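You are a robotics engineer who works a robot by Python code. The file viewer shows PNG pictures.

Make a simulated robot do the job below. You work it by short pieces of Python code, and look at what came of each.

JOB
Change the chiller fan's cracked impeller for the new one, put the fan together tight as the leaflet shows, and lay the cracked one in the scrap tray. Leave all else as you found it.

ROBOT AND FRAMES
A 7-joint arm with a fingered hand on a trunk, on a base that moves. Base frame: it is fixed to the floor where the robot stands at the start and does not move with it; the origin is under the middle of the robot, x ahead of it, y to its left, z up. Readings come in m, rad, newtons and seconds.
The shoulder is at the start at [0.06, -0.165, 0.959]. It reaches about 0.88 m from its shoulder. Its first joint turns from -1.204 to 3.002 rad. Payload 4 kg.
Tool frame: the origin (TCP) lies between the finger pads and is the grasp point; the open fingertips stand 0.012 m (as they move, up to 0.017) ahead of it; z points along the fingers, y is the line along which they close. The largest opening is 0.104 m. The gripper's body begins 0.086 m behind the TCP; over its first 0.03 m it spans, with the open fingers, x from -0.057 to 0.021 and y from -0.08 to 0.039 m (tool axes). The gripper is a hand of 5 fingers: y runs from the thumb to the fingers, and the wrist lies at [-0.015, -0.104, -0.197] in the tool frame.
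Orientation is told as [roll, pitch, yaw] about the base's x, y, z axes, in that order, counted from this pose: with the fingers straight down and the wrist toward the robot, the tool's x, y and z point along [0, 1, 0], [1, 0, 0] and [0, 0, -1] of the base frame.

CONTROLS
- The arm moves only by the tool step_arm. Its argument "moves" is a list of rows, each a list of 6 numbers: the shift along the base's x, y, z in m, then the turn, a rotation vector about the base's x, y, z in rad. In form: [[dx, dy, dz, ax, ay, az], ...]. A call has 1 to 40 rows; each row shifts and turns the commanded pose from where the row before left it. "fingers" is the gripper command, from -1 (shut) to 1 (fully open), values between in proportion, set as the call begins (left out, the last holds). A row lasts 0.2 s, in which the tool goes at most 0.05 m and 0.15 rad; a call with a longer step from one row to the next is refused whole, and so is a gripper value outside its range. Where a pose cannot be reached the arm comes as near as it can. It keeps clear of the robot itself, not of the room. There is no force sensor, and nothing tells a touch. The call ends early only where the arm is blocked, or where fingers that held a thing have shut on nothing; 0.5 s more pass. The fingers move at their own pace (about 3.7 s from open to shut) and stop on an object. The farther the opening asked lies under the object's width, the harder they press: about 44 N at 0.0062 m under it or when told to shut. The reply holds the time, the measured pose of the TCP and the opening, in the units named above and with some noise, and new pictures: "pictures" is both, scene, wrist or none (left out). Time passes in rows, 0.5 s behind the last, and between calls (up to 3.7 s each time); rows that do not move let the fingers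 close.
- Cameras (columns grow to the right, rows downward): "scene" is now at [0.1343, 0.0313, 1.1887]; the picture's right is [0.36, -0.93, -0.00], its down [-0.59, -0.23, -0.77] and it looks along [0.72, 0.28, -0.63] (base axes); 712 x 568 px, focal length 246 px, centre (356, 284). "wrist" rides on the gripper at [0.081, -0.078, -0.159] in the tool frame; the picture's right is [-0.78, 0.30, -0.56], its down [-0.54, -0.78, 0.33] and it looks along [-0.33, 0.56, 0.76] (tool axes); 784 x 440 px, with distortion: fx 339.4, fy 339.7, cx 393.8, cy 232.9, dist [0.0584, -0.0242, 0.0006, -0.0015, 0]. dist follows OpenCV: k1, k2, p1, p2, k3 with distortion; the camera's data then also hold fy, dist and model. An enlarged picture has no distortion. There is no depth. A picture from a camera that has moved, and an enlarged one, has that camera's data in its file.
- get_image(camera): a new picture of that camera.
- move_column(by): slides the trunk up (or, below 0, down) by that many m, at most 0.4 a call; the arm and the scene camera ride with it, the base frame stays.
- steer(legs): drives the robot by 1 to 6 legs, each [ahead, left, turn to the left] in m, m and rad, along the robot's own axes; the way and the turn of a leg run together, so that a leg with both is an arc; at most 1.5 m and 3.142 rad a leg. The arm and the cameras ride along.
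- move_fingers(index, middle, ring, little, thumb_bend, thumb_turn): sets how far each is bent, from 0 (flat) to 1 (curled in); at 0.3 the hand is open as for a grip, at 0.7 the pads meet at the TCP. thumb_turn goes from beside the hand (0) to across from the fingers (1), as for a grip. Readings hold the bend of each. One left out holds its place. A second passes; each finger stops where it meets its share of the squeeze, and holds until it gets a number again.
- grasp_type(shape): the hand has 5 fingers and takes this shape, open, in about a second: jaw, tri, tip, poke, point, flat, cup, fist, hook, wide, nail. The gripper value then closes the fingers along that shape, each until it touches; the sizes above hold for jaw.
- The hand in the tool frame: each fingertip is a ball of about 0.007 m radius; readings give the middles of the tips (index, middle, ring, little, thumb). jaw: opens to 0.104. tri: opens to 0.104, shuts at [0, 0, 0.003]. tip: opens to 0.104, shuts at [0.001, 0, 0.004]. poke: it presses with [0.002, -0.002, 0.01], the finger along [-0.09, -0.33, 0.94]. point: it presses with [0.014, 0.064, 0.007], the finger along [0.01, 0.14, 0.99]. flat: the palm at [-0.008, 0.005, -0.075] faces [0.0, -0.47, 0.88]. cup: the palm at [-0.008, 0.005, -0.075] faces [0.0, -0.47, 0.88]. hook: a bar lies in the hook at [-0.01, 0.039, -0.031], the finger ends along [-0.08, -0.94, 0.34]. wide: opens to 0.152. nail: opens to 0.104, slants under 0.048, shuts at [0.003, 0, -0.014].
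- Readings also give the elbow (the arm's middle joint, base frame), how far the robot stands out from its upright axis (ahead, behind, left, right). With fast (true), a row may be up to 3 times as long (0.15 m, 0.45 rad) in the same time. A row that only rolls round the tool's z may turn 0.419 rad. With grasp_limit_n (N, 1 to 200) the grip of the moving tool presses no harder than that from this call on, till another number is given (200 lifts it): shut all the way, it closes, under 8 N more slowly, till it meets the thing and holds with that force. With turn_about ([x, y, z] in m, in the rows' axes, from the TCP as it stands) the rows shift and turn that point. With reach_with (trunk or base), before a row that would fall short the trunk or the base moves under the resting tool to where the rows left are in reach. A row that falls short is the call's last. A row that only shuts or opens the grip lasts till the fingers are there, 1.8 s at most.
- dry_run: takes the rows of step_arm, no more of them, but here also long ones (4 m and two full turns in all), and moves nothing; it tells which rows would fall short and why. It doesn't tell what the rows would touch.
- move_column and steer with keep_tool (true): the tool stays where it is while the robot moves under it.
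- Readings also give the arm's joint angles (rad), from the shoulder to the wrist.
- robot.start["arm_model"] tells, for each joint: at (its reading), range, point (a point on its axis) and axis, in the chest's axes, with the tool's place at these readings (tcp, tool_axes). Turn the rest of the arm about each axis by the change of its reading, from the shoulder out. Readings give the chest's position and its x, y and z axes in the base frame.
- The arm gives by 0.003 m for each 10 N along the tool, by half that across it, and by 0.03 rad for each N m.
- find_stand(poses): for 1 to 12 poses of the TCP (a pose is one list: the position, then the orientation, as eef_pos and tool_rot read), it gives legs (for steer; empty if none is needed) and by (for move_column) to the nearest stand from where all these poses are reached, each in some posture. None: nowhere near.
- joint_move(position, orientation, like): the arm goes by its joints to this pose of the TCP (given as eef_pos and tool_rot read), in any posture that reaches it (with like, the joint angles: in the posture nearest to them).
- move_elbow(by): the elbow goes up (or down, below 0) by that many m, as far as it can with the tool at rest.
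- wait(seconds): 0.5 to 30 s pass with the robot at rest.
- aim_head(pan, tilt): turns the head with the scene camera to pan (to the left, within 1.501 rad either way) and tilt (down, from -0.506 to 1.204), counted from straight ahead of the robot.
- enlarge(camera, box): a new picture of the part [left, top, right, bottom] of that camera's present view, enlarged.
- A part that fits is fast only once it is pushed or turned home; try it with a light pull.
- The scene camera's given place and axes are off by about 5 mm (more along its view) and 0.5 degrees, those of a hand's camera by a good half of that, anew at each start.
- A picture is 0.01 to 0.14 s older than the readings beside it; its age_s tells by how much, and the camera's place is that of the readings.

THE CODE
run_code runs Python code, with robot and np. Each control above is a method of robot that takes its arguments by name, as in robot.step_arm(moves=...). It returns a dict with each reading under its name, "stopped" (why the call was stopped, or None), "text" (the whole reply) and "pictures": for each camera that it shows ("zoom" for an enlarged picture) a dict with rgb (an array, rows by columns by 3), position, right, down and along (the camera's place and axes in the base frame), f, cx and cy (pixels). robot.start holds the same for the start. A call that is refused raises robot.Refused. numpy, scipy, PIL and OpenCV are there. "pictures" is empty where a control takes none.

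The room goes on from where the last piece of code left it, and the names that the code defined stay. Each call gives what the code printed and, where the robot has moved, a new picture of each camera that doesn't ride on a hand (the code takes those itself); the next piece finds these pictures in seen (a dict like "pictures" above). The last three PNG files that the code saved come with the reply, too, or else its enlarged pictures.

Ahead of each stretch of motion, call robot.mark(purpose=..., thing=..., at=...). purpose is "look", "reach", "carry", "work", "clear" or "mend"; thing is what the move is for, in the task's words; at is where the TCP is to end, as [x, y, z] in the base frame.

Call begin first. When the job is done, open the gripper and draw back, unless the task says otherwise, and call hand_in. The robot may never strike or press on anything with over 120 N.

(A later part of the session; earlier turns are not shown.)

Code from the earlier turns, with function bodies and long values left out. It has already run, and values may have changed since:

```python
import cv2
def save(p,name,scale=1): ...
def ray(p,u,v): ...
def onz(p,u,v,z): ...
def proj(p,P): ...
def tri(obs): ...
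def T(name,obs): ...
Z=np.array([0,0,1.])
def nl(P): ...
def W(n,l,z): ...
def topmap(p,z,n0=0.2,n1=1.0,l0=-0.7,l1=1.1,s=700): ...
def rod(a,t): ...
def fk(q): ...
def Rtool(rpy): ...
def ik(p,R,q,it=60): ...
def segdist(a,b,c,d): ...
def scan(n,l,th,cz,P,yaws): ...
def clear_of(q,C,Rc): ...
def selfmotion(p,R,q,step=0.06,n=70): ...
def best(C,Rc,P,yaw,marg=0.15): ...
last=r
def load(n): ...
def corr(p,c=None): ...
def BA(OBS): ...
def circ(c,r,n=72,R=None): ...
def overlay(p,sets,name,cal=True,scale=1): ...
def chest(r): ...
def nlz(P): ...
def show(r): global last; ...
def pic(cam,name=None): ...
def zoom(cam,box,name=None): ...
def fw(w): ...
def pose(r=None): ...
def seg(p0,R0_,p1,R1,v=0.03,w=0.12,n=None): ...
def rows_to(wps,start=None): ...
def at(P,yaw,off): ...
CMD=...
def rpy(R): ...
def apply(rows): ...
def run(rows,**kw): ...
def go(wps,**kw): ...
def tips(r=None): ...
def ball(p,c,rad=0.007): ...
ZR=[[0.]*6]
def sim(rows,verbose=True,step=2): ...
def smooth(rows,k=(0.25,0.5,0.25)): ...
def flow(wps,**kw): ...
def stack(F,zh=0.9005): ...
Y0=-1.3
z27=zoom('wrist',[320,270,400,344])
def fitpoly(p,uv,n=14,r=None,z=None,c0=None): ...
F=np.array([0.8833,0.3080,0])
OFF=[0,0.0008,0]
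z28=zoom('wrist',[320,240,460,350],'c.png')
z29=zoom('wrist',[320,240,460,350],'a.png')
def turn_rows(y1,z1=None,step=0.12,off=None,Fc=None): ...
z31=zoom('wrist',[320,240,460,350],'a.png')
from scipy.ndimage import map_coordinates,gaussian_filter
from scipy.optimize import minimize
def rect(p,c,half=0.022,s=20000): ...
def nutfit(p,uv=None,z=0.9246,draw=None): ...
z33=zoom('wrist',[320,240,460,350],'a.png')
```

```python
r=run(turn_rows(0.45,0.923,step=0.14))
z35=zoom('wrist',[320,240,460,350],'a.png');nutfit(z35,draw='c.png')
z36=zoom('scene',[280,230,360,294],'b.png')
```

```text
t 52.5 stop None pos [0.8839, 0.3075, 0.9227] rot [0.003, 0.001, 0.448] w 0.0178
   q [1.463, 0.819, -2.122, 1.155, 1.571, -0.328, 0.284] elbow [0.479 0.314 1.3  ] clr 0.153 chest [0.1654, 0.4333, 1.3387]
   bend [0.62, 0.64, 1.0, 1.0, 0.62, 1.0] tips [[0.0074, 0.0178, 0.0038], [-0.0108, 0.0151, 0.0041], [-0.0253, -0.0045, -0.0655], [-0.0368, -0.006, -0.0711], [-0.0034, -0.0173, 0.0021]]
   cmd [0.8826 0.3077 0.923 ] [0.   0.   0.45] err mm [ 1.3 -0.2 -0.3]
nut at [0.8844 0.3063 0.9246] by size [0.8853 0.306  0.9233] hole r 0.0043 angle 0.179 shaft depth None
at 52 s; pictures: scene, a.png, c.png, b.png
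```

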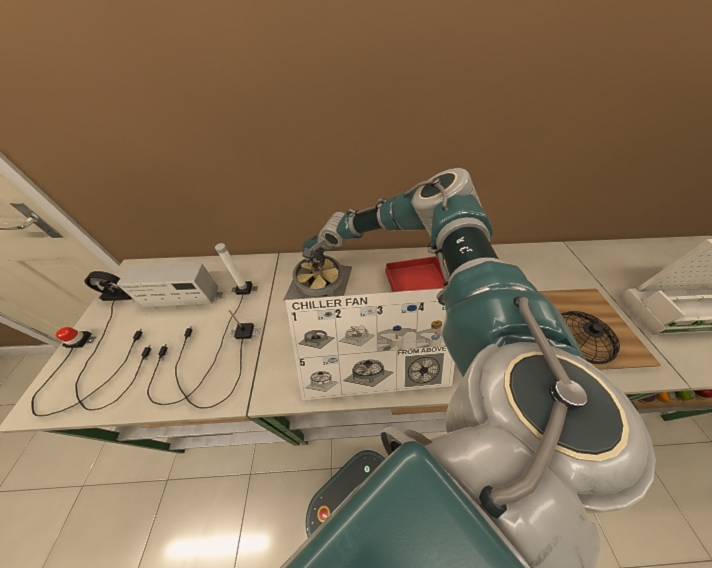

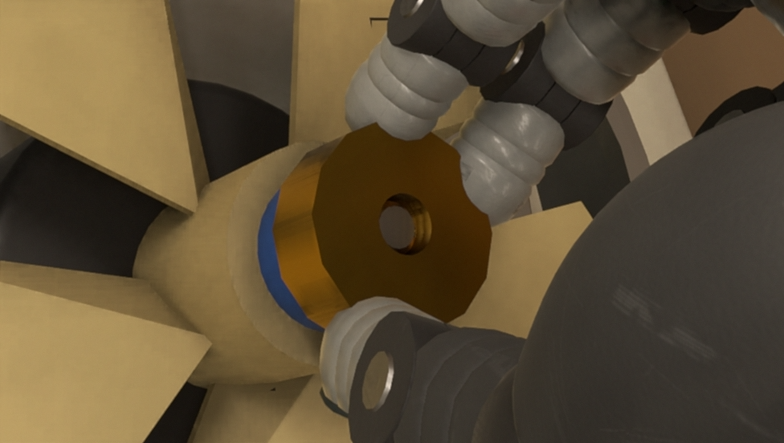

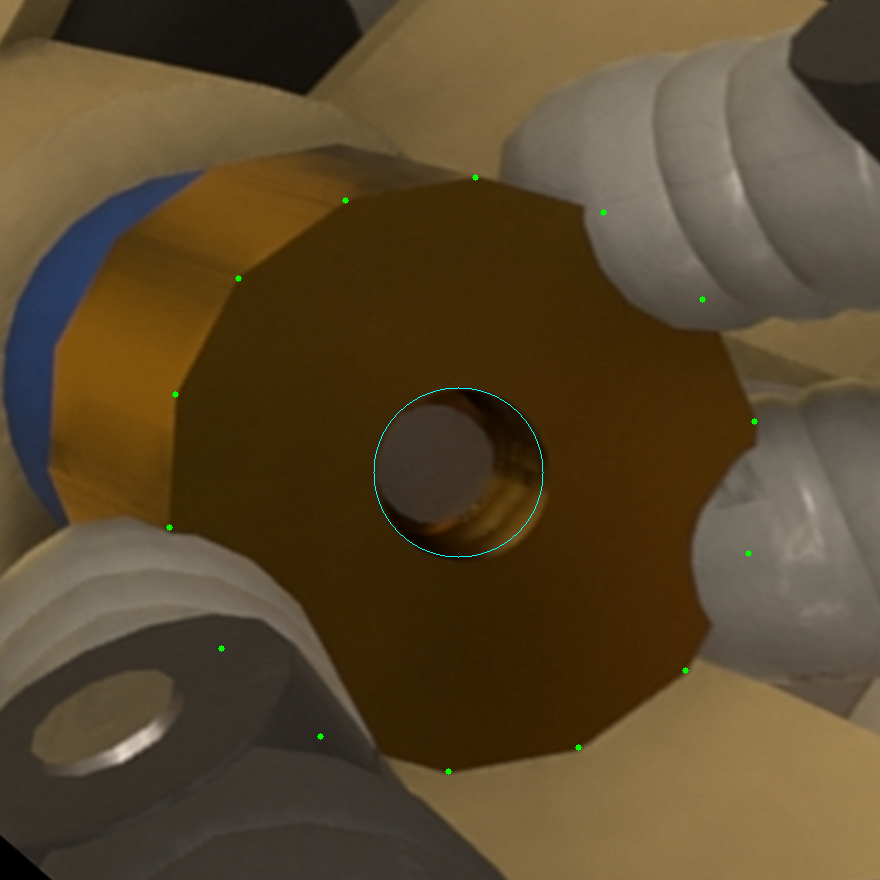

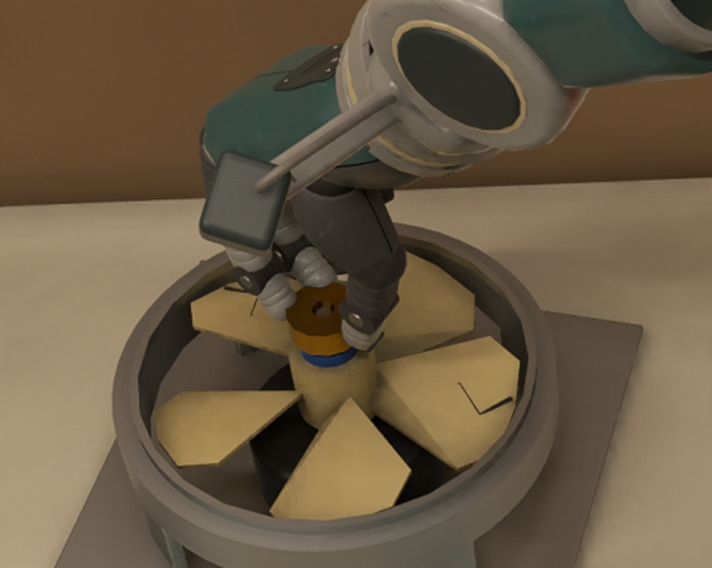

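```python
OFF=[0,0,0];F=np.array([0.8835,0.3078,0])
rows=turn_rows(1.15,0.9235,step=0.12);sim(rows+[[0,0,0,0,0,-0.15]]*18,step=3)
r=run(rows,grasp_limit_n=12)
NB=[320,240,460,350];SB=[280,230,360,294]
z37=zoom('wrist',NB,'a.png');nutfit(z37,draw='c.png')
z38=zoom('scene',SB,'b.png')
```

```text
0 True [0.72  0.598 0.923] [ 1.4   0.83 -2.    1.1   1.8  -0.37 -0.11] clr 0.150 cam 0.147 [0.479 0.308 1.286]
3 True [0.72  0.598 0.923] [ 1.23  0.8  -1.67  0.9   2.13 -0.65 -0.9 ] clr 0.136 cam 0.157 [0.472 0.314 1.25 ]
6 True [0.72  0.598 0.924] [ 1.21  0.78 -1.62  0.84  2.17 -0.73 -1.03] clr 0.133 cam 0.161 [0.472 0.321 1.245]
9 True [0.72  0.598 0.924] [ 1.41  0.83 -2.04  1.11  1.79 -0.36 -0.06] clr 0.151 cam 0.147 [0.479 0.309 1.29 ]
12 True [0.72  0.598 0.924] [ 1.54  0.77 -2.25  1.24  1.   -0.47  1.22] clr 0.147 cam 0.155 [0.485 0.33  1.315]
15 True [0.72  0.598 0.924] [ 1.49  0.7  -2.16  1.24  0.91 -0.83  1.67] clr 0.137 cam 0.188 [0.486 0.354 1.305]
18 True [0.72  0.598 0.924] [ 1.45  0.58 -2.11  1.1   1.03 -1.11  1.94] clr 0.137 cam 0.236 [0.483 0.395 1.292]
21 True [0.72  0.598 0.924] [ 1.39  0.43 -2.03  0.82  1.2  -1.34  2.11] clr 0.136 cam 0.285 [0.471 0.444 1.271]
23 True [0.72  0.598 0.924] [ 1.32  0.27 -1.98  0.48  1.31 -1.47  2.16] clr 0.124 cam 0.314 [0.45  0.491 1.248]
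t 54.2 stop None pos [0.8862, 0.308, 0.922] rot [0.002, -0.003, 1.151] w 0.0204
   q [1.173, 0.719, -1.499, 0.7, 2.18, -0.894, -1.246] elbow [0.463 0.342 1.236] clr 0.127 chest [0.1681, 0.4331, 1.3384]
   bend [0.62, 0.64, 1.0, 1.0, 0.62, 1.0] tips [[0.0093, 0.0182, 0.0042], [-0.009, 0.0145, 0.0039], [-0.0253, -0.0045, -0.0655], [-0.0368, -0.006, -0.0711], [0.0001, -0.0189, 0.0037]]
   cmd [0.8835 0.3078 0.9235] [0.   0.   1.15] err mm [ 2.7  0.2 -1.5]
nut at [0.8869 0.3054 0.9246] by size [0.8874 0.3056 0.9238] hole r 0.0043 angle 0.406 shaft depth 3.79
at 54 s; pictures: scene, a.png, c.png, b.png
```

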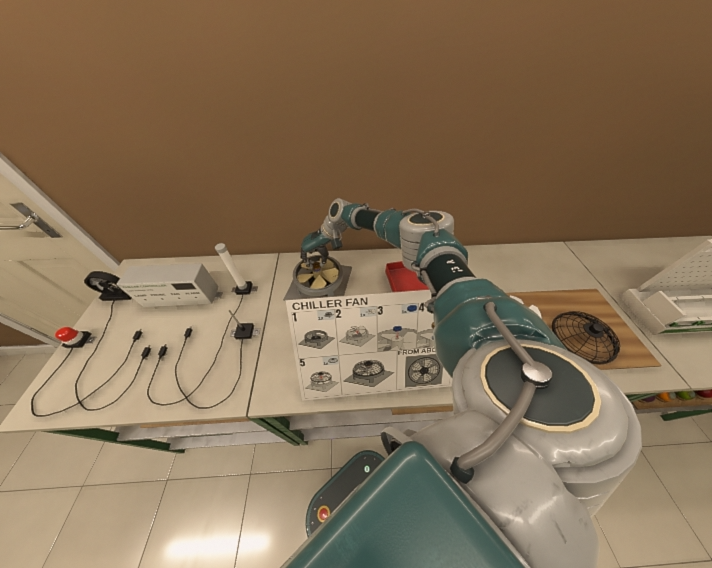

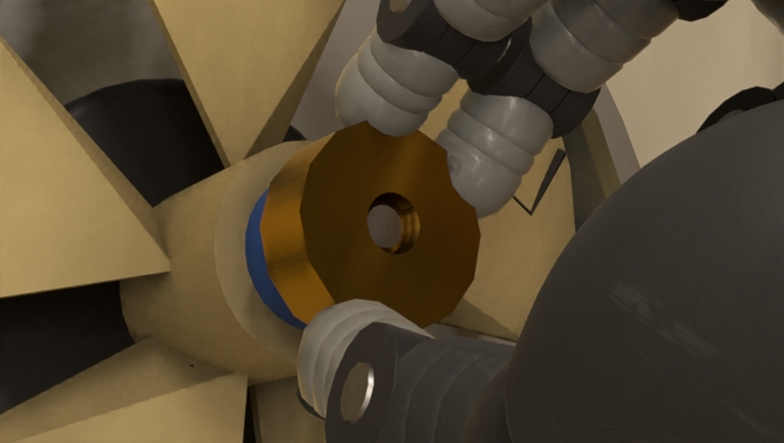

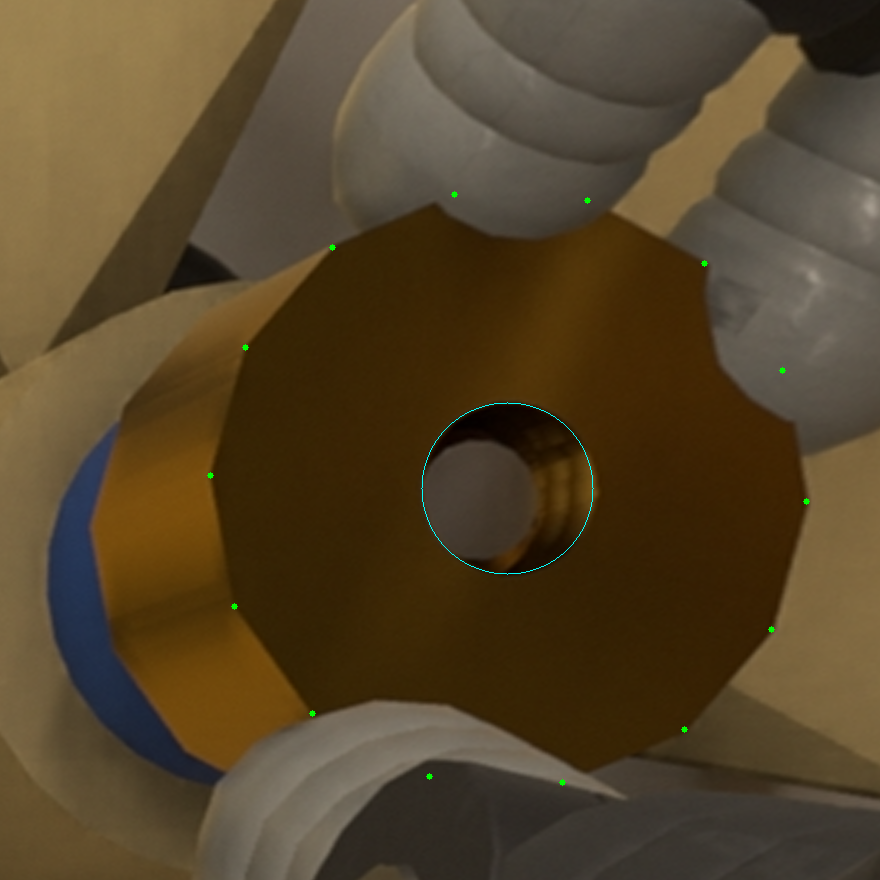

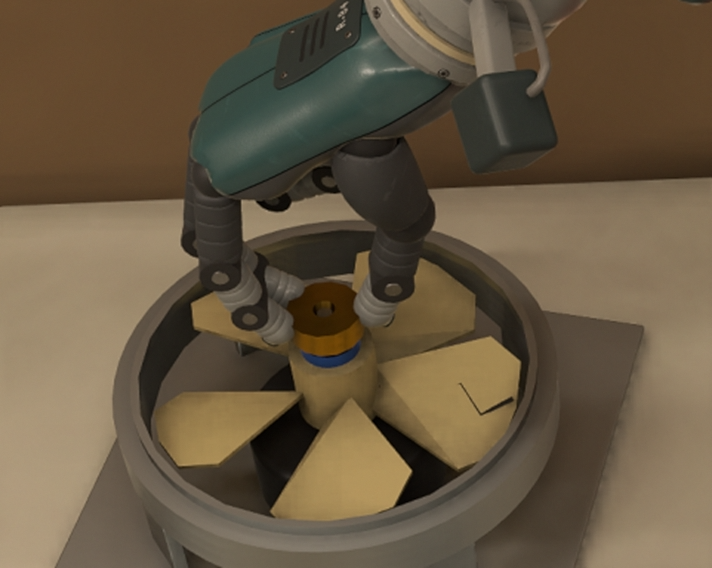

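```python
NOBS=[z27,z28,z29,z31,z33,z35,z37]
LOG=[]
def roll_rows(y1,step,dz=0.0):
    y0=rpy(CMD[1])[2];n=int(np.ceil(abs(y1-y0)/step-1e-6))
    rows=[[0,0,dz/n,0,0,(y1-y0)/n]]*n
    return smooth(rows,(0.5,0.5))
def quiet(rows,**kw):
    global last
    r=robot.step_arm(moves=rows,**kw);apply(rows);last=r
    C,Rc=chest(r)
    print('t',r['t'],'stop',r['stopped'],'yaw',r['tool_rot'],'w',r['gripper_width'],'err',np.round((np.array(r['eef_pos'])-CMD[0])*1000,1),'clr %.3f'%clear_of(np.array(r['joint angles']),C,Rc)[0],'q',np.round(r['joint angles'],2))
    if r['stopped']:print(r['text']);raise RuntimeError('stopped')
    return r
YA,YB=-1.4,1.15
quiet(ZR+roll_rows(YA,0.2),fingers=fw(0.043))
p=zoom('wrist',NB,'a.png');nutfit(p,z=0.925);LOG.append((p,dict(last),'open'))
quiet(ZR+roll_rows(YB,0.145,0.0005),fingers=-1,grasp_limit_n=12)
p=zoom('wrist',NB,'c.png');nutfit(p,z=0.9255);LOG.append((p,dict(last),'shut'))
ps=zoom('scene',SB,'b.png')
```

```text
t 58.8 stop None yaw [0.001, 0.001, -1.401] w 0.0436 err [1.1 1.3 0.2] clr 0.127 q [ 1.31  0.38 -1.82  0.68  1.09 -1.46  2.13]
nut at [0.8833 0.3085 0.925 ] by size [0.8826 0.3077 0.9235] hole r 0.0043 angle 0.399 shaft depth 2.77
t 64.4 stop None yaw [0.005, -0.007, 1.145] w 0.022 err [ 1.4  1.5 -0.1] clr 0.125 q [ 1.16  0.71 -1.48  0.69  2.16 -0.9  -1.24]
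nut at [0.8865 0.3049 0.9255] by size [0.8871 0.3051 0.9246] hole r 0.0043 angle 0.192 shaft depth 5.7
at 64 s; pictures: scene, a.png, c.png, b.png
```

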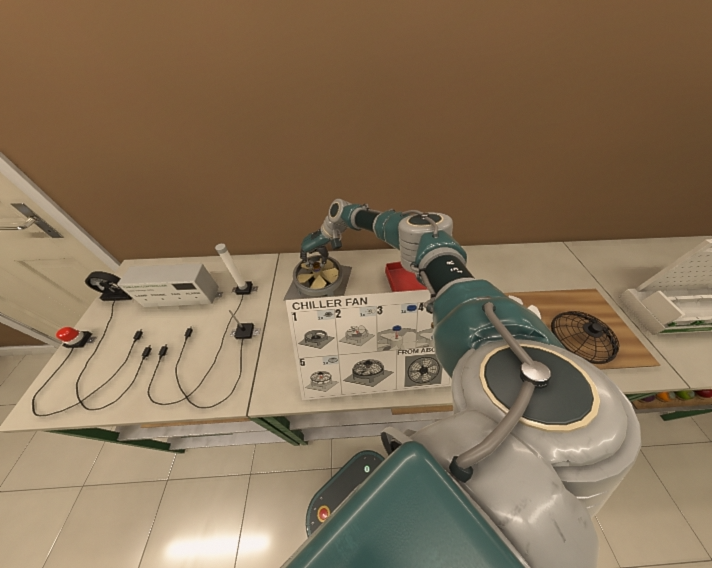

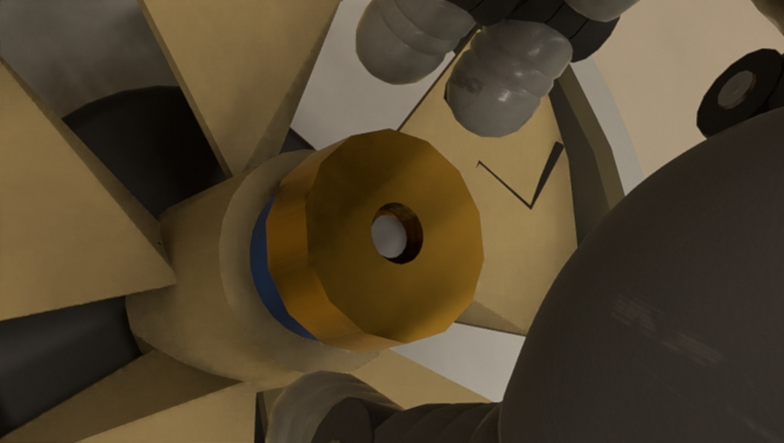

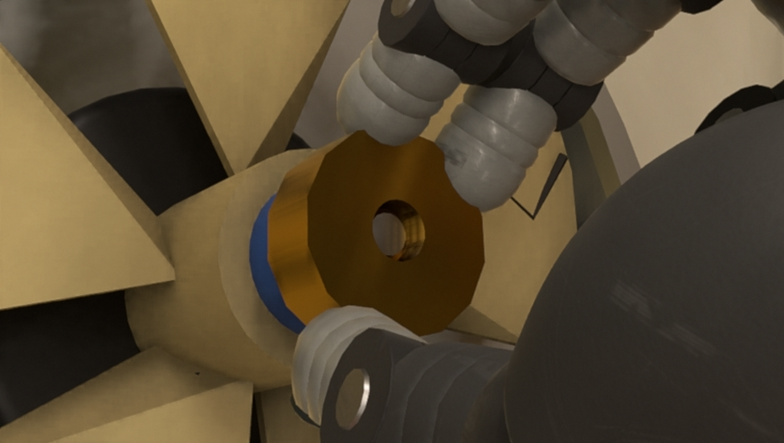

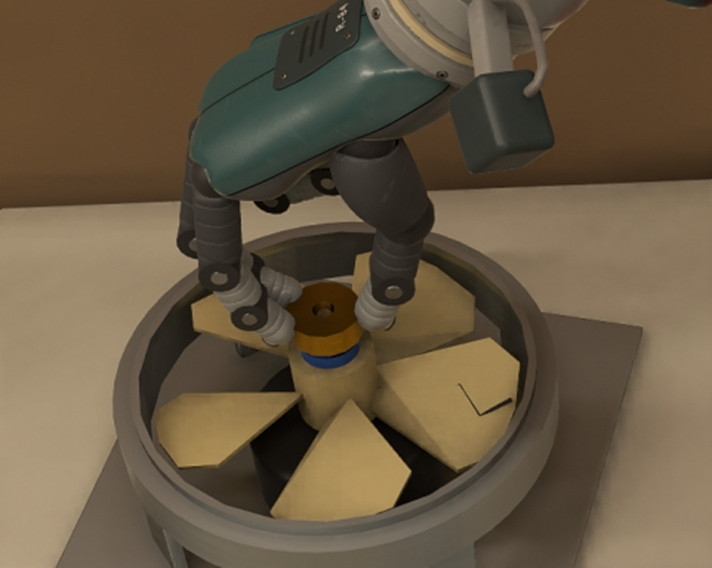

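```python
def cycle(up=0.002,down=-0.0012,z=0.926):
    global p
    quiet(ZR+roll_rows(YA,0.2,down),fingers=fw(0.043))
    p=zoom('wrist',NB,'a.png');nutfit(p,z=z);LOG.append((p,dict(last),'open'))
    quiet(ZR+roll_rows(YB,0.145,up),fingers=-1,grasp_limit_n=12)
    p=zoom('wrist',NB,'c.png');nutfit(p,z=z+0.0007);LOG.append((p,dict(last),'shut'))
def roll_rows(y1,step,dz=0.0):
    y0=rpy(CMD[1])[2];n=int(np.ceil(abs(y1-y0)/step-1e-6))
    rows=smooth([[0,0,0,0,0,(y1-y0)/n]]*n,(0.5,0.5))
    if step>0.15: rows[0][2]=dz/2;rows[-1][2]=dz/2
    else:
        for r_ in rows:r_[2]=dz/len(rows)
    return rows
cycle(0.002,0.0,0.9255)
ps=zoom('scene',SB,'b.png')
```

```text
t 69.1 stop None yaw [-0.003, 0.007, -1.396] w 0.0422 err [0.3 0.5 0.4] clr 0.128 q [ 1.32  0.38 -1.86  0.69  1.13 -1.45  2.13]
nut at [0.8842 0.3088 0.9255] by size [0.8838 0.3081 0.9244] hole r 0.0043 angle 0.210 shaft depth 4.2
t 74.5 stop None yaw [-0.005, -0.001, 1.153] w 0.0205 err [ 1.3 -0.7 -1.6] clr 0.126 q [ 1.17  0.72 -1.49  0.71  2.16 -0.89 -1.24]
nut at [0.8853 0.3061 0.9262] by size [0.8862 0.3065 0.9248] hole r 0.0043 angle 0.022 shaft depth None
at 75 s; pictures: scene, a.png, c.png, b.png
```

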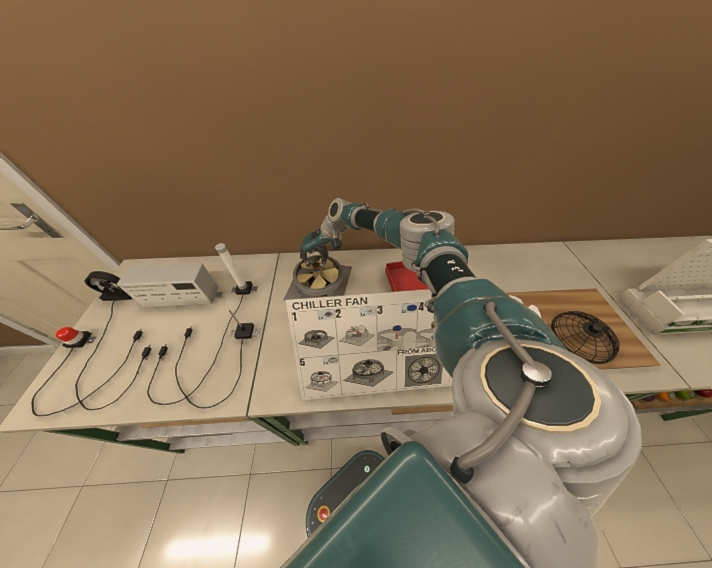

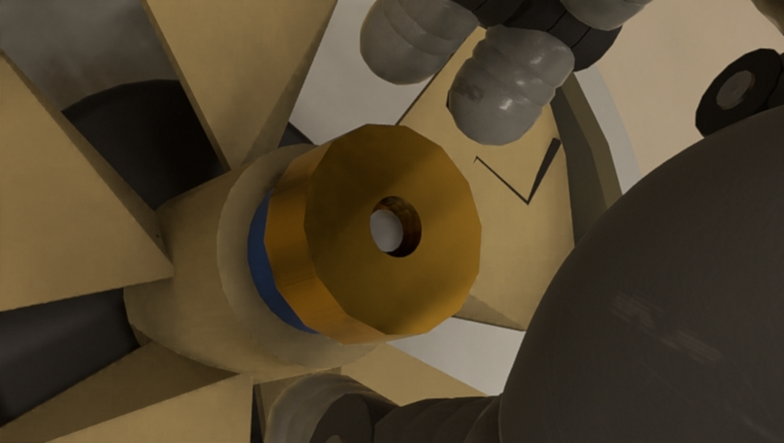

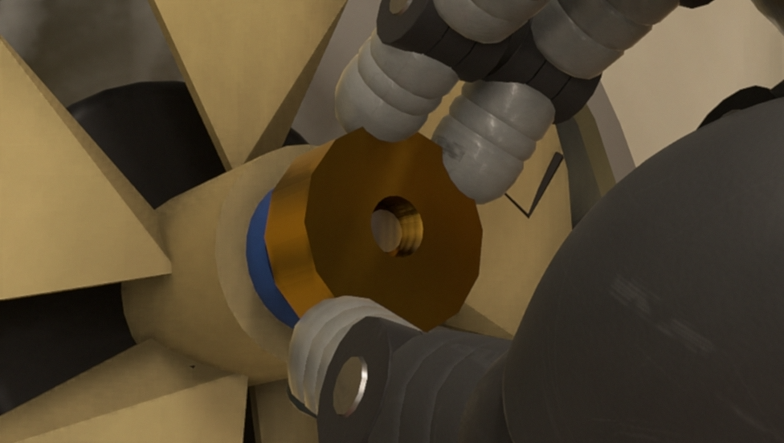

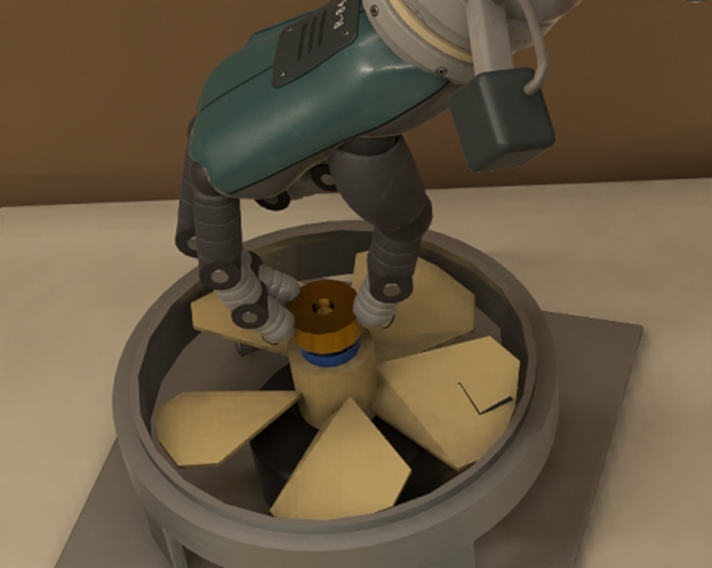

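```python
import io,contextlib
ZH=0.9046
def rise(p,z=0.926):
    with contextlib.redirect_stdout(io.StringIO()):c,c2,ang,_=nutfit(p,z=z)
    q=corr(p);o=q['position'];im=gaussian_filter(p['rgb'].astype(float),(1,1,0))
    m=(im[...,2]>im[...,0]*1.0+3)&(im[...,2]>im[...,1]+5)
    n,lab,st,_=cv2.connectedComponentsWithStats(m.astype(np.uint8));m=lab==1+np.argmax(st[1:,4])
    cs=max(cv2.findContours(m.astype(np.uint8),cv2.RETR_EXTERNAL,cv2.CHAIN_APPROX_NONE)[0],key=len)[:,0]
    P=np.array([onz(q,u,v,ZH) for u,v in cs]);d=o-c;u=np.r_[d[:2]/np.linalg.norm(d[:2]),0];t=np.cross(Z,u)
    a=(P-c)@u;b=(P-c)@t;k=np.abs(b)<0.006
    ac=a[k]-np.sqrt(0.012**2-b[k]**2);ac=np.median(ac[ac>ac.max()-0.0012])
    zz=c[2]+ac*d[2]/np.linalg.norm(d[:2])
    return round((zz-ZH)*1000,2),round(ang,3)
for p_ in NOBS+[l[0] for l in LOG]:print(rise(p_,0.925))
```

```text
(np.float64(20.57), np.float64(0.277))
(np.float64(20.38), np.float64(0.279))
(np.float64(20.34), np.float64(0.319))
(np.float64(20.46), np.float64(0.437))
(np.float64(20.54), np.float64(0.343))
(np.float64(20.64), np.float64(0.174))
(np.float64(20.77), np.float64(0.405))
(np.float64(20.57), np.float64(0.399))
(np.float64(21.32), np.float64(0.192))
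(np.float64(21.14), np.float64(0.208))
(np.float64(21.73), np.float64(0.022))
at 75 s; pictures: none, as the robot has not moved
```

```python
TOT=7.38;H_prev=21.73;A_prev=0.022
def unscrew(n):
    global TOT,H_prev,A_prev,p
    for i in range(n):
        ztop=ZH+(H_prev-0.35)/1000
        quiet(ZR+roll_rows(YA,0.2,ztop-0.002-CMD[0][2]),fingers=fw(0.043))
        p=zoom('wrist',NB,'a.png');h0,a0=rise(p,ztop);LOG.append((p,dict(last),'open'))
        print('   open',h0,a0)
        if abs(h0-H_prev)>0.7:print('changed on opening');break
        quiet(ZR+roll_rows(YB,0.145,0.0028),fingers=-1,grasp_limit_n=12)
        p=zoom('wrist',NB,'c.png');h,a=rise(p,ztop);LOG.append((p,dict(last),'shut'))
        s=2*np.pi/14;da=(a-A_prev-2.5+s/2)%s-s/2+2.5;TOT+=da;dh=h-H_prev;H_prev=h;A_prev=a
        print('   turned %.2f total %.2f height %.2f (+%.2f)'%(da,TOT,h,dh))
        if not 0.15<dh<0.9:break
unscrew(3)
ps=zoom('scene',SB,'b.png')
```

```text
t 79.2 stop None yaw [0.001, -0.001, -1.398] w 0.0415 err [0.6 1.4 0. ] clr 0.129 q [ 1.32  0.38 -1.88  0.68  1.14 -1.45  2.14]
   open 21.85 0.039
t 84.8 stop None yaw [0.004, 0.0, 1.148] w 0.02 err [-0.1  0.9 -2.3] clr 0.126 q [ 1.17  0.72 -1.49  0.71  2.16 -0.9  -1.23]
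   turned 2.46 total 9.84 height 22.62 (+0.89)
t 90.1 stop None yaw [-0.004, 0.009, -1.394] w 0.0413 err [ 0.3  0.1 -1.2] clr 0.127 q [ 1.31  0.39 -1.82  0.69  1.09 -1.46  2.12]
   open 22.32 0.249
t 95.6 stop None yaw [-0.003, 0.0, 1.157] w 0.0215 err [ 0.8  0.  -3.8] clr 0.128 q [ 1.17  0.72 -1.49  0.71  2.16 -0.9  -1.24]
   turned 2.52 total 12.36 height 22.87 (+0.25)
t 100.3 stop None yaw [-0.007, 0.001, -1.398] w 0.0413 err [ 2.4  0.8 -3.2] clr 0.129 q [ 1.33  0.37 -1.9   0.66  1.16 -1.44  2.12]
   open 22.81 0.057
t 105.7 stop None yaw [0.0, -0.005, 1.153] w 0.0183 err [ 1.1  0.1 -5. ] clr 0.126 q [ 1.17  0.72 -1.49  0.71  2.17 -0.89 -1.24]
   turned 2.50 total 14.86 height 23.16 (+0.29)
at 106 s; pictures: scene, a.png, c.png, b.png
```

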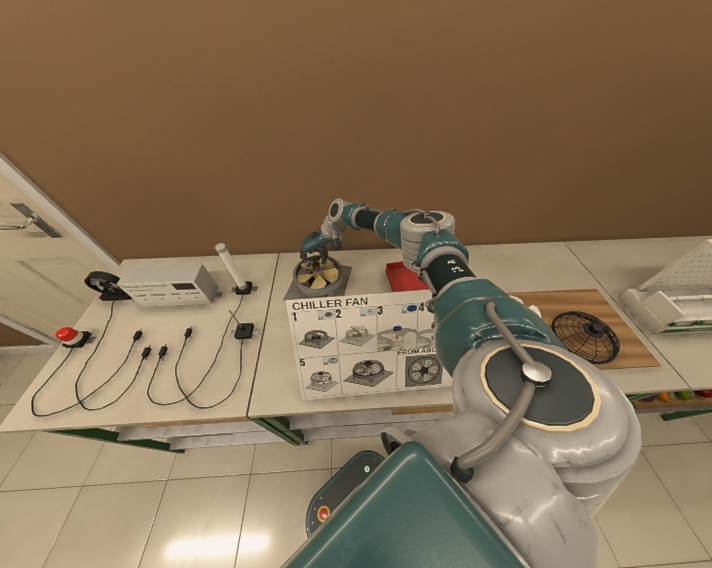

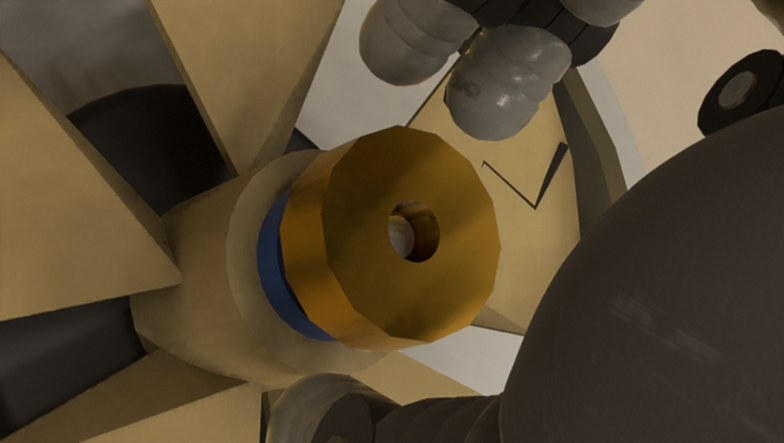

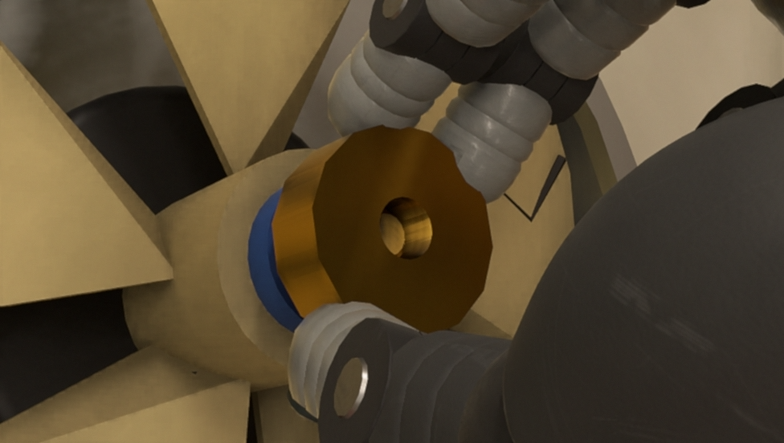

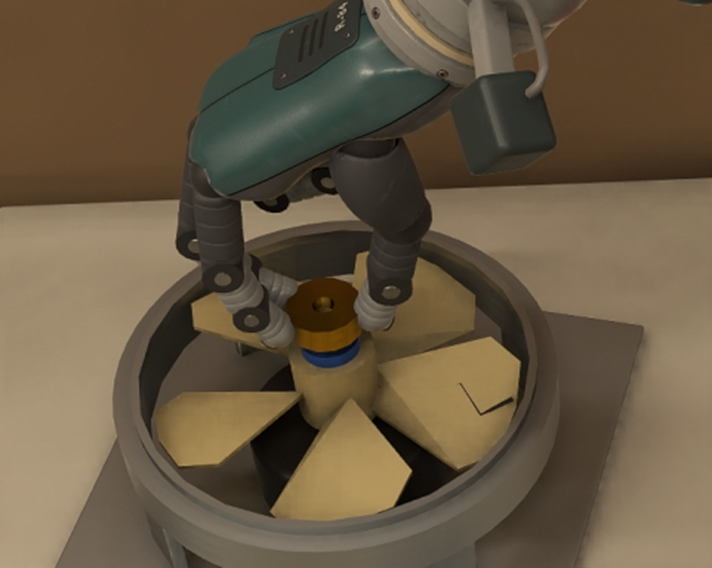

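```python
print(last['eef_pos'],last['chest position'])
quiet([[0,0,0.0015,0,0,0]]*2)
print(last['text'])
p=zoom('wrist',NB,'c.png');print(rise(p,0.928))
```

```text
[0.8846, 0.3079, 0.9229] [0.166, 0.433, 1.3384]
t 106.3 stop None yaw [0.002, -0.003, 1.154] w 0.0184 err [ 1.3 -0.1 -7.7] clr 0.126 q [ 1.17  0.72 -1.49  0.71  2.17 -0.89 -1.24]
t: 106.3
eef_pos: [0.8848, 0.3077, 0.9232]
tool_rot: [0.002, -0.003, 1.154]
gripper_width: 0.0184
shape: tri
bend: [0.61, 0.63, 1.0, 1.0, 0.62, 1.0]
fingertips: [[0.0109, 0.0171, 0.0053], [-0.0078, 0.0176, 0.0029], [-0.0251, -0.0043, -0.0646], [-0.0363, -0.0059, -0.0701], [0.0006, -0.0191, 0.0034]]
joint angles: [1.171, 0.724, -1.494, 0.712, 2.168, -0.894, -1.237]
elbow: [0.5581, 0.1524, 1.2347]
joints allow a turn about the tool's z of: [0.524, -0.175]
trunk travel left (down, up): [-0.833, 0.077]
robot x, y, heading: [0.1616, 0.4358, 0.262]
stands out: [0.729, 0.24, 0.24, 0.465]
chest position: [0.1663, 0.4324, 1.3374]
chest axes: [[0.9652, 0.2616, -0.0044], [-0.2616, 0.9652, 0.0037], [0.0052, -0.0024, 1.0]]
head pan, tilt: [-0.681, 0.88]
(np.float64(27.61), np.float64(0.135))
at 106 s; pictures: scene, c.png
```

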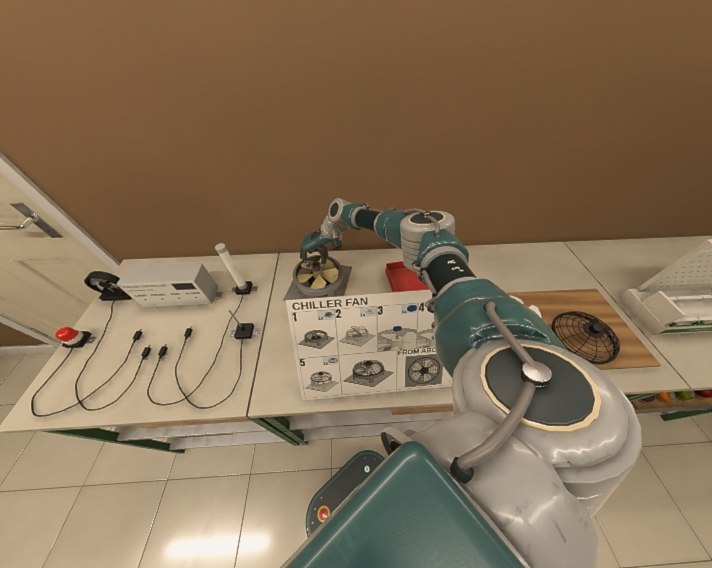

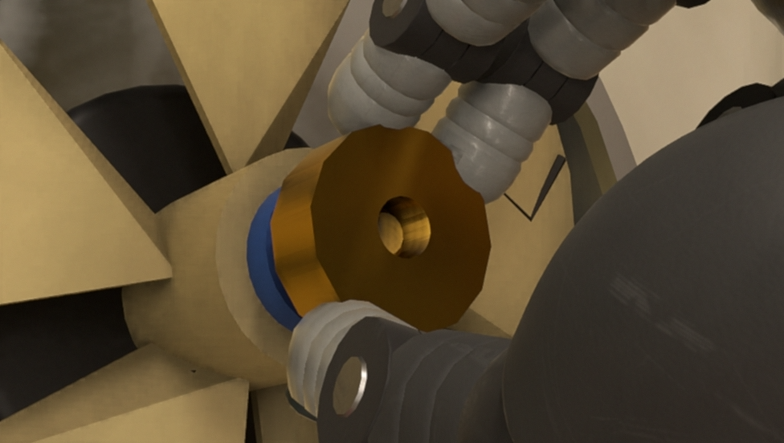

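```python
quiet(ZR+roll_rows(YA,0.2,-0.003),fingers=fw(0.043))
print(CMD[0],last['eef_pos'])
p=zoom('wrist',NB,'a.png');print(rise(p,0.928));LOG.append((p,dict(last),'open'))
print([l for l in last['text'].split('\n') if 'allow' in l])
```

```text
t 110.8 stop None yaw [-0.001, 0.004, -1.401] w 0.0422 err [ 1.8  0.1 -2.9] clr 0.129 q [ 1.33  0.38 -1.87  0.68  1.14 -1.45  2.13]
[0.8835 0.3078 0.9279] [0.8853, 0.3079, 0.925]
(np.float64(23.22), np.float64(0.342))
["joints allow a turn about the tool's z of: [0.175, -1.571]"]
at 111 s; pictures: scene, a.png
```

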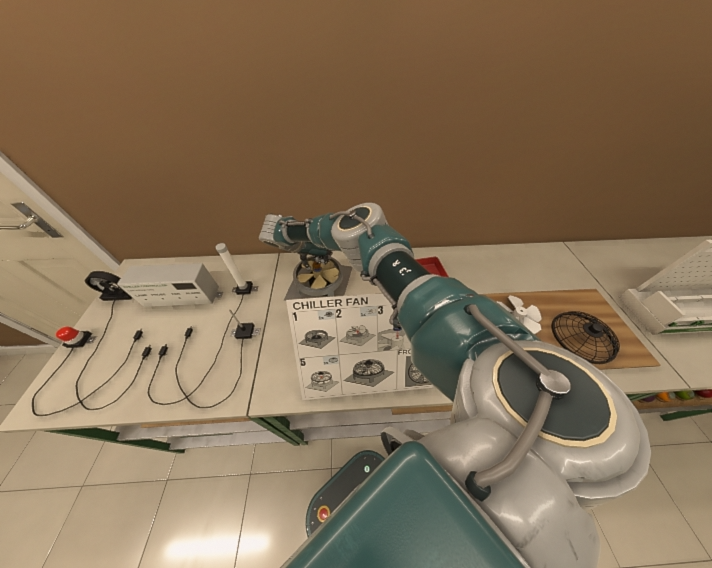

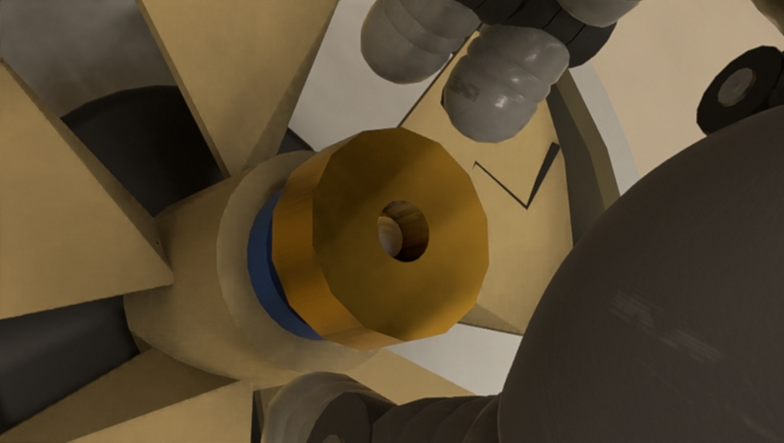

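```python
def nutfit(p,uv=None,z=0.9246,draw=None,c=None,rng=0.005):
    if c is None:c=F+Z*z if uv is None else onz(corr(p),*uv,z)
    im=rect(p,c);s=20000;h=440
    f=np.log(gaussian_filter(im.astype(float),(2,2,0))+10)
    def samp(x,y):return np.stack([map_coordinates(f[...,k],[h-y*s,h+x*s],order=1) for k in range(3)],-1)
    t=np.linspace(0.05,0.95,10)
    def score(x):
        cx,cy,r,a=x;aa=a+np.arange(14)*2*np.pi/14;ab=aa+2*np.pi/14;am=np.repeat(aa+np.pi/14,len(t))
        X=cx+r*(np.outer(np.cos(aa),1-t)+np.outer(np.cos(ab),t)).ravel();Y=cy+r*(np.outer(np.sin(aa),1-t)+np.outer(np.sin(ab),t)).ravel()
        e=0.00012;d=np.linalg.norm(samp(X+e*np.cos(am),Y+e*np.sin(am))-samp(X-e*np.cos(am),Y-e*np.sin(am)),axis=1)
        return np.sqrt(d).mean()
    a_=np.linspace(0,2*np.pi,60,endpoint=False)
    def hs(cx,cy,r,e):
        return np.clip(np.linalg.norm(samp(cx+(r+e)*np.cos(a_),cy+(r+e)*np.sin(a_))-samp(cx+(r-e)*np.cos(a_),cy+(r-e)*np.sin(a_)),axis=1),0,0.5).mean()
    g=np.arange(-rng,rng+1e-4,0.0003)
    b=max((hs(a,b_,0.0043,0.0003)+hs(a,b_,0.0148,0.0005),a,b_) for a in g for b_ in g);hx=b[1:]
    b=max((score((hx[0],hx[1],r,a)),r,a) for r in np.arange(0.0145,0.0156,0.0001) for a in np.arange(0,0.449,0.02))
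    x0=np.array([hx[0]*1e3,hx[1]*1e3,b[1]*1e3,b[2]*10]);sc=np.array([1e-3,1e-3,1e-3,0.1])
    sols=[minimize(lambda x:-score(x*sc),xx,method='Nelder-Mead',options=dict(initial_simplex=xx+np.vstack([np.zeros(4),np.diag([.15,.15,.1,.4])]))) for xx in (x0,x0+[0,0,0,1.1],x0-[0,0,0,1.1],x0+[0,0,0,2.2])]
    x=min(sols,key=lambda s_:s_.fun).x*sc
    o=corr(p)['position']
    if draw:
        for a in x[3]+np.arange(14)*2*np.pi/14:cv2.circle(im,(int(h+(x[0]+x[2]*np.cos(a))*s),int(h-(x[1]+x[2]*np.sin(a))*s)),3,(0,255,0),-1)
        save(im,draw)
    C_=c+[x[0],x[1],0];C2=o+(C_-o)*0.015/x[2]
    print('nut at',C_,'by size',C2,'angle %.3f'%(x[3]%(2*np.pi/14)))
    return C_,C2,x[3]%(2*np.pi/14),None
ZB=-0.0025
def unscrew(n,skip=False):
    global TOT,H_prev,A_prev,p,ZB
    for i in range(n):
        ztop=ZH+(H_prev-0.35)/1000
        if not(skip and i==0):
            quiet(ZR+roll_rows(YA,0.2,ztop-0.002-ZB-CMD[0][2]),fingers=fw(0.043))
            ZB=0.5*ZB+0.5*(last['eef_pos'][2]-CMD[0][2])
            p=zoom('wrist',NB,'a.png');h0,a0=rise(p,ztop);LOG.append((p,dict(last),'open'))
            print('   open',h0,a0)
            if abs(h0-H_prev)>0.7:print('changed on opening');break
        quiet(ZR+roll_rows(YB,0.145,0.003),fingers=-1,grasp_limit_n=12)
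        p=zoom('wrist',NB,'c.png');h,a=rise(p,ztop);LOG.append((p,dict(last),'shut'))
        s=2*np.pi/14;da=(a-A_prev-2.5+s/2)%s-s/2+2.5;TOT+=da;dh=h-H_prev;H_prev=h;A_prev=a
        ex=20.35+TOT*1.25/2/np.pi
        print('   turned %.2f total %.2f height %.2f (+%.2f) expected %.2f'%(da,TOT,h,dh,ex))
        if abs(h-ex)>0.5:break
unscrew(3,True)
ps=zoom('scene',SB,'b.png')
```

```text
t 116.2 stop None yaw [-0.004, 0.001, 1.151] w 0.0203 err [ 1.8  0.5 -3.7] clr 0.130 q [ 1.18  0.73 -1.5   0.72  2.16 -0.89 -1.23]
   turned 2.46 total 17.32 height 23.76 (+0.60) expected 23.80
t 121.0 stop None yaw [-0.002, 0.0, -1.395] w 0.0435 err [ 1.8  0.5 -1.7] clr 0.128 q [ 1.32  0.39 -1.84  0.69  1.11 -1.46  2.13]
   open 23.7 0.095
t 126.4 stop None yaw [-0.003, 0.004, 1.16] w 0.0215 err [ 0.4  0.5 -4.1] clr 0.130 q [ 1.18  0.73 -1.51  0.72  2.17 -0.9  -1.23]
   turned 2.55 total 19.88 height 24.39 (+0.63) expected 24.30
t 131.1 stop None yaw [-0.001, 0.006, -1.391] w 0.0428 err [ 1.5 -0.5 -1.2] clr 0.130 q [ 1.32  0.39 -1.83  0.7   1.1  -1.46  2.12]
   open 24.34 0.416
t 136.4 stop None yaw [0.006, 0.003, 1.15] w 0.018 err [ 0.9  0.8 -3.4] clr 0.130 q [ 1.18  0.73 -1.5   0.73  2.16 -0.9  -1.22]
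   turned 2.52 total 22.39 height 24.90 (+0.51) expected 24.80
at 136 s; pictures: scene, a.png, c.png, b.png
```

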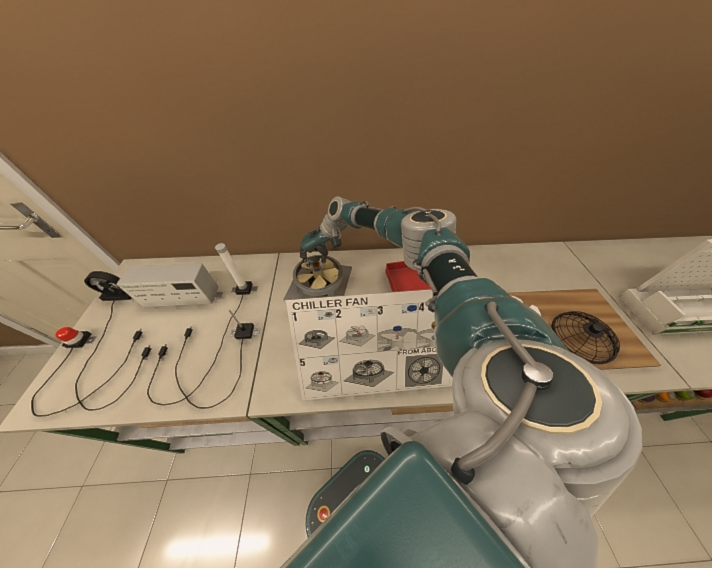

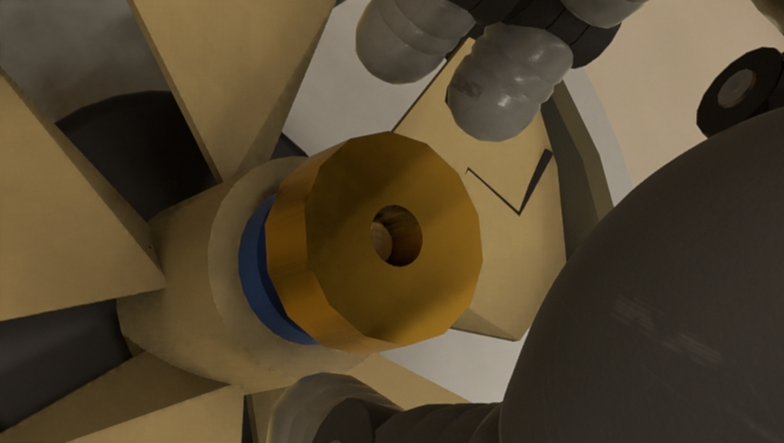

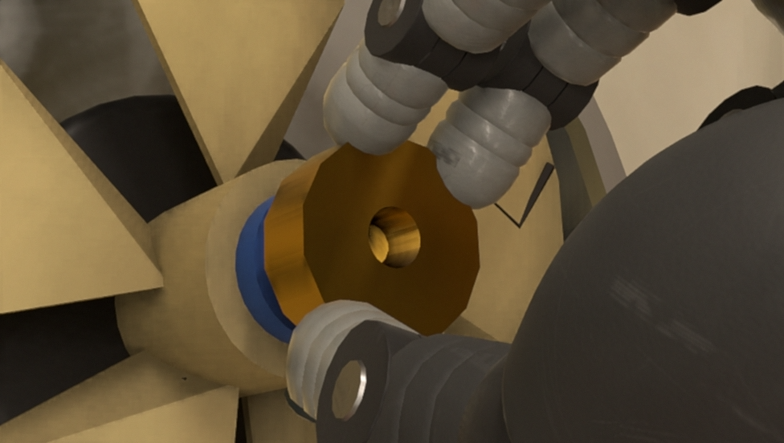

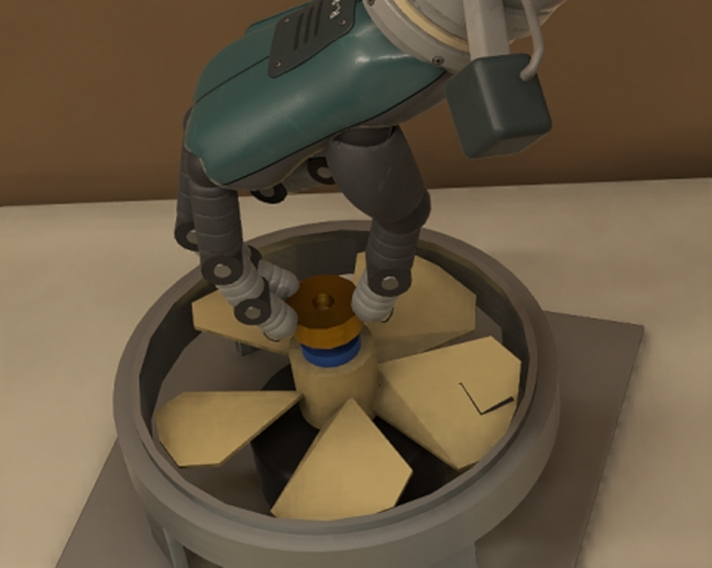

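```python
def unscrew(n,skip=False):
    global TOT,H_prev,A_prev,p,ZB
    for i in range(n):
        ztop=ZH+(H_prev-0.35)/1000
        quiet(ZR+roll_rows(YA,0.22,ztop-0.003-ZB-CMD[0][2]),fingers=fw(0.043))
        ZB=0.5*ZB+0.5*(last['eef_pos'][2]-CMD[0][2])
        p=zoom('wrist',NB,'a.png');h0,a0=rise(p,ztop);LOG.append((p,dict(last),'open'))
        print('   open',h0,a0)
        if abs(h0-H_prev)>0.7:print('changed on opening');break
        quiet(ZR+roll_rows(YB,0.145,0.003),fingers=-1,grasp_limit_n=12)
        p=zoom('wrist',NB,'c.png');h,a=rise(p,ztop);LOG.append((p,dict(last),'shut'))
        s=2*np.pi/14;da=(a-A_prev-2.5+s/2)%s-s/2+2.5;TOT+=da;dh=h-H_prev;H_prev=h;A_prev=a
        ex=20.4+TOT*1.25/2/np.pi
        print('   turned %.2f total %.2f height %.2f (+%.2f) expected %.2f'%(da,TOT,h,dh,ex))
        if abs(h-ex)>0.45:break
ZB=-0.0015
unscrew(6)
ps=zoom('scene',SB,'b.png')
```

```text
t 140.9 stop None yaw [0.0, 0.003, -1.395] w 0.0429 err [ 1.3  1.2 -1. ] clr 0.126 q [ 1.3   0.39 -1.78  0.69  1.06 -1.48  2.12]
   open 24.61 0.216
t 146.4 stop None yaw [0.003, -0.006, 1.158] w 0.0218 err [ 2.2  0.3 -2.6] clr 0.129 q [ 1.18  0.72 -1.48  0.7   2.16 -0.91 -1.24]
   turned 2.49 total 24.88 height 24.96 (+0.06) expected 25.35
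t 150.9 stop None yaw [-0.001, 0.005, -1.399] w 0.0425 err [ 0.  -0.2  0.8] clr 0.127 q [ 1.29  0.39 -1.75  0.69  1.03 -1.49  2.11]
   open 25.47 0.033
t 156.3 stop None yaw [0.004, -0.001, 1.156] w 0.0214 err [2.  0.1 1.8] clr 0.129 q [ 1.17  0.73 -1.46  0.72  2.13 -0.92 -1.22]
   turned 2.57 total 27.45 height 29.42 (+4.46) expected 25.86
at 156 s; pictures: scene, a.png, c.png, b.png
```

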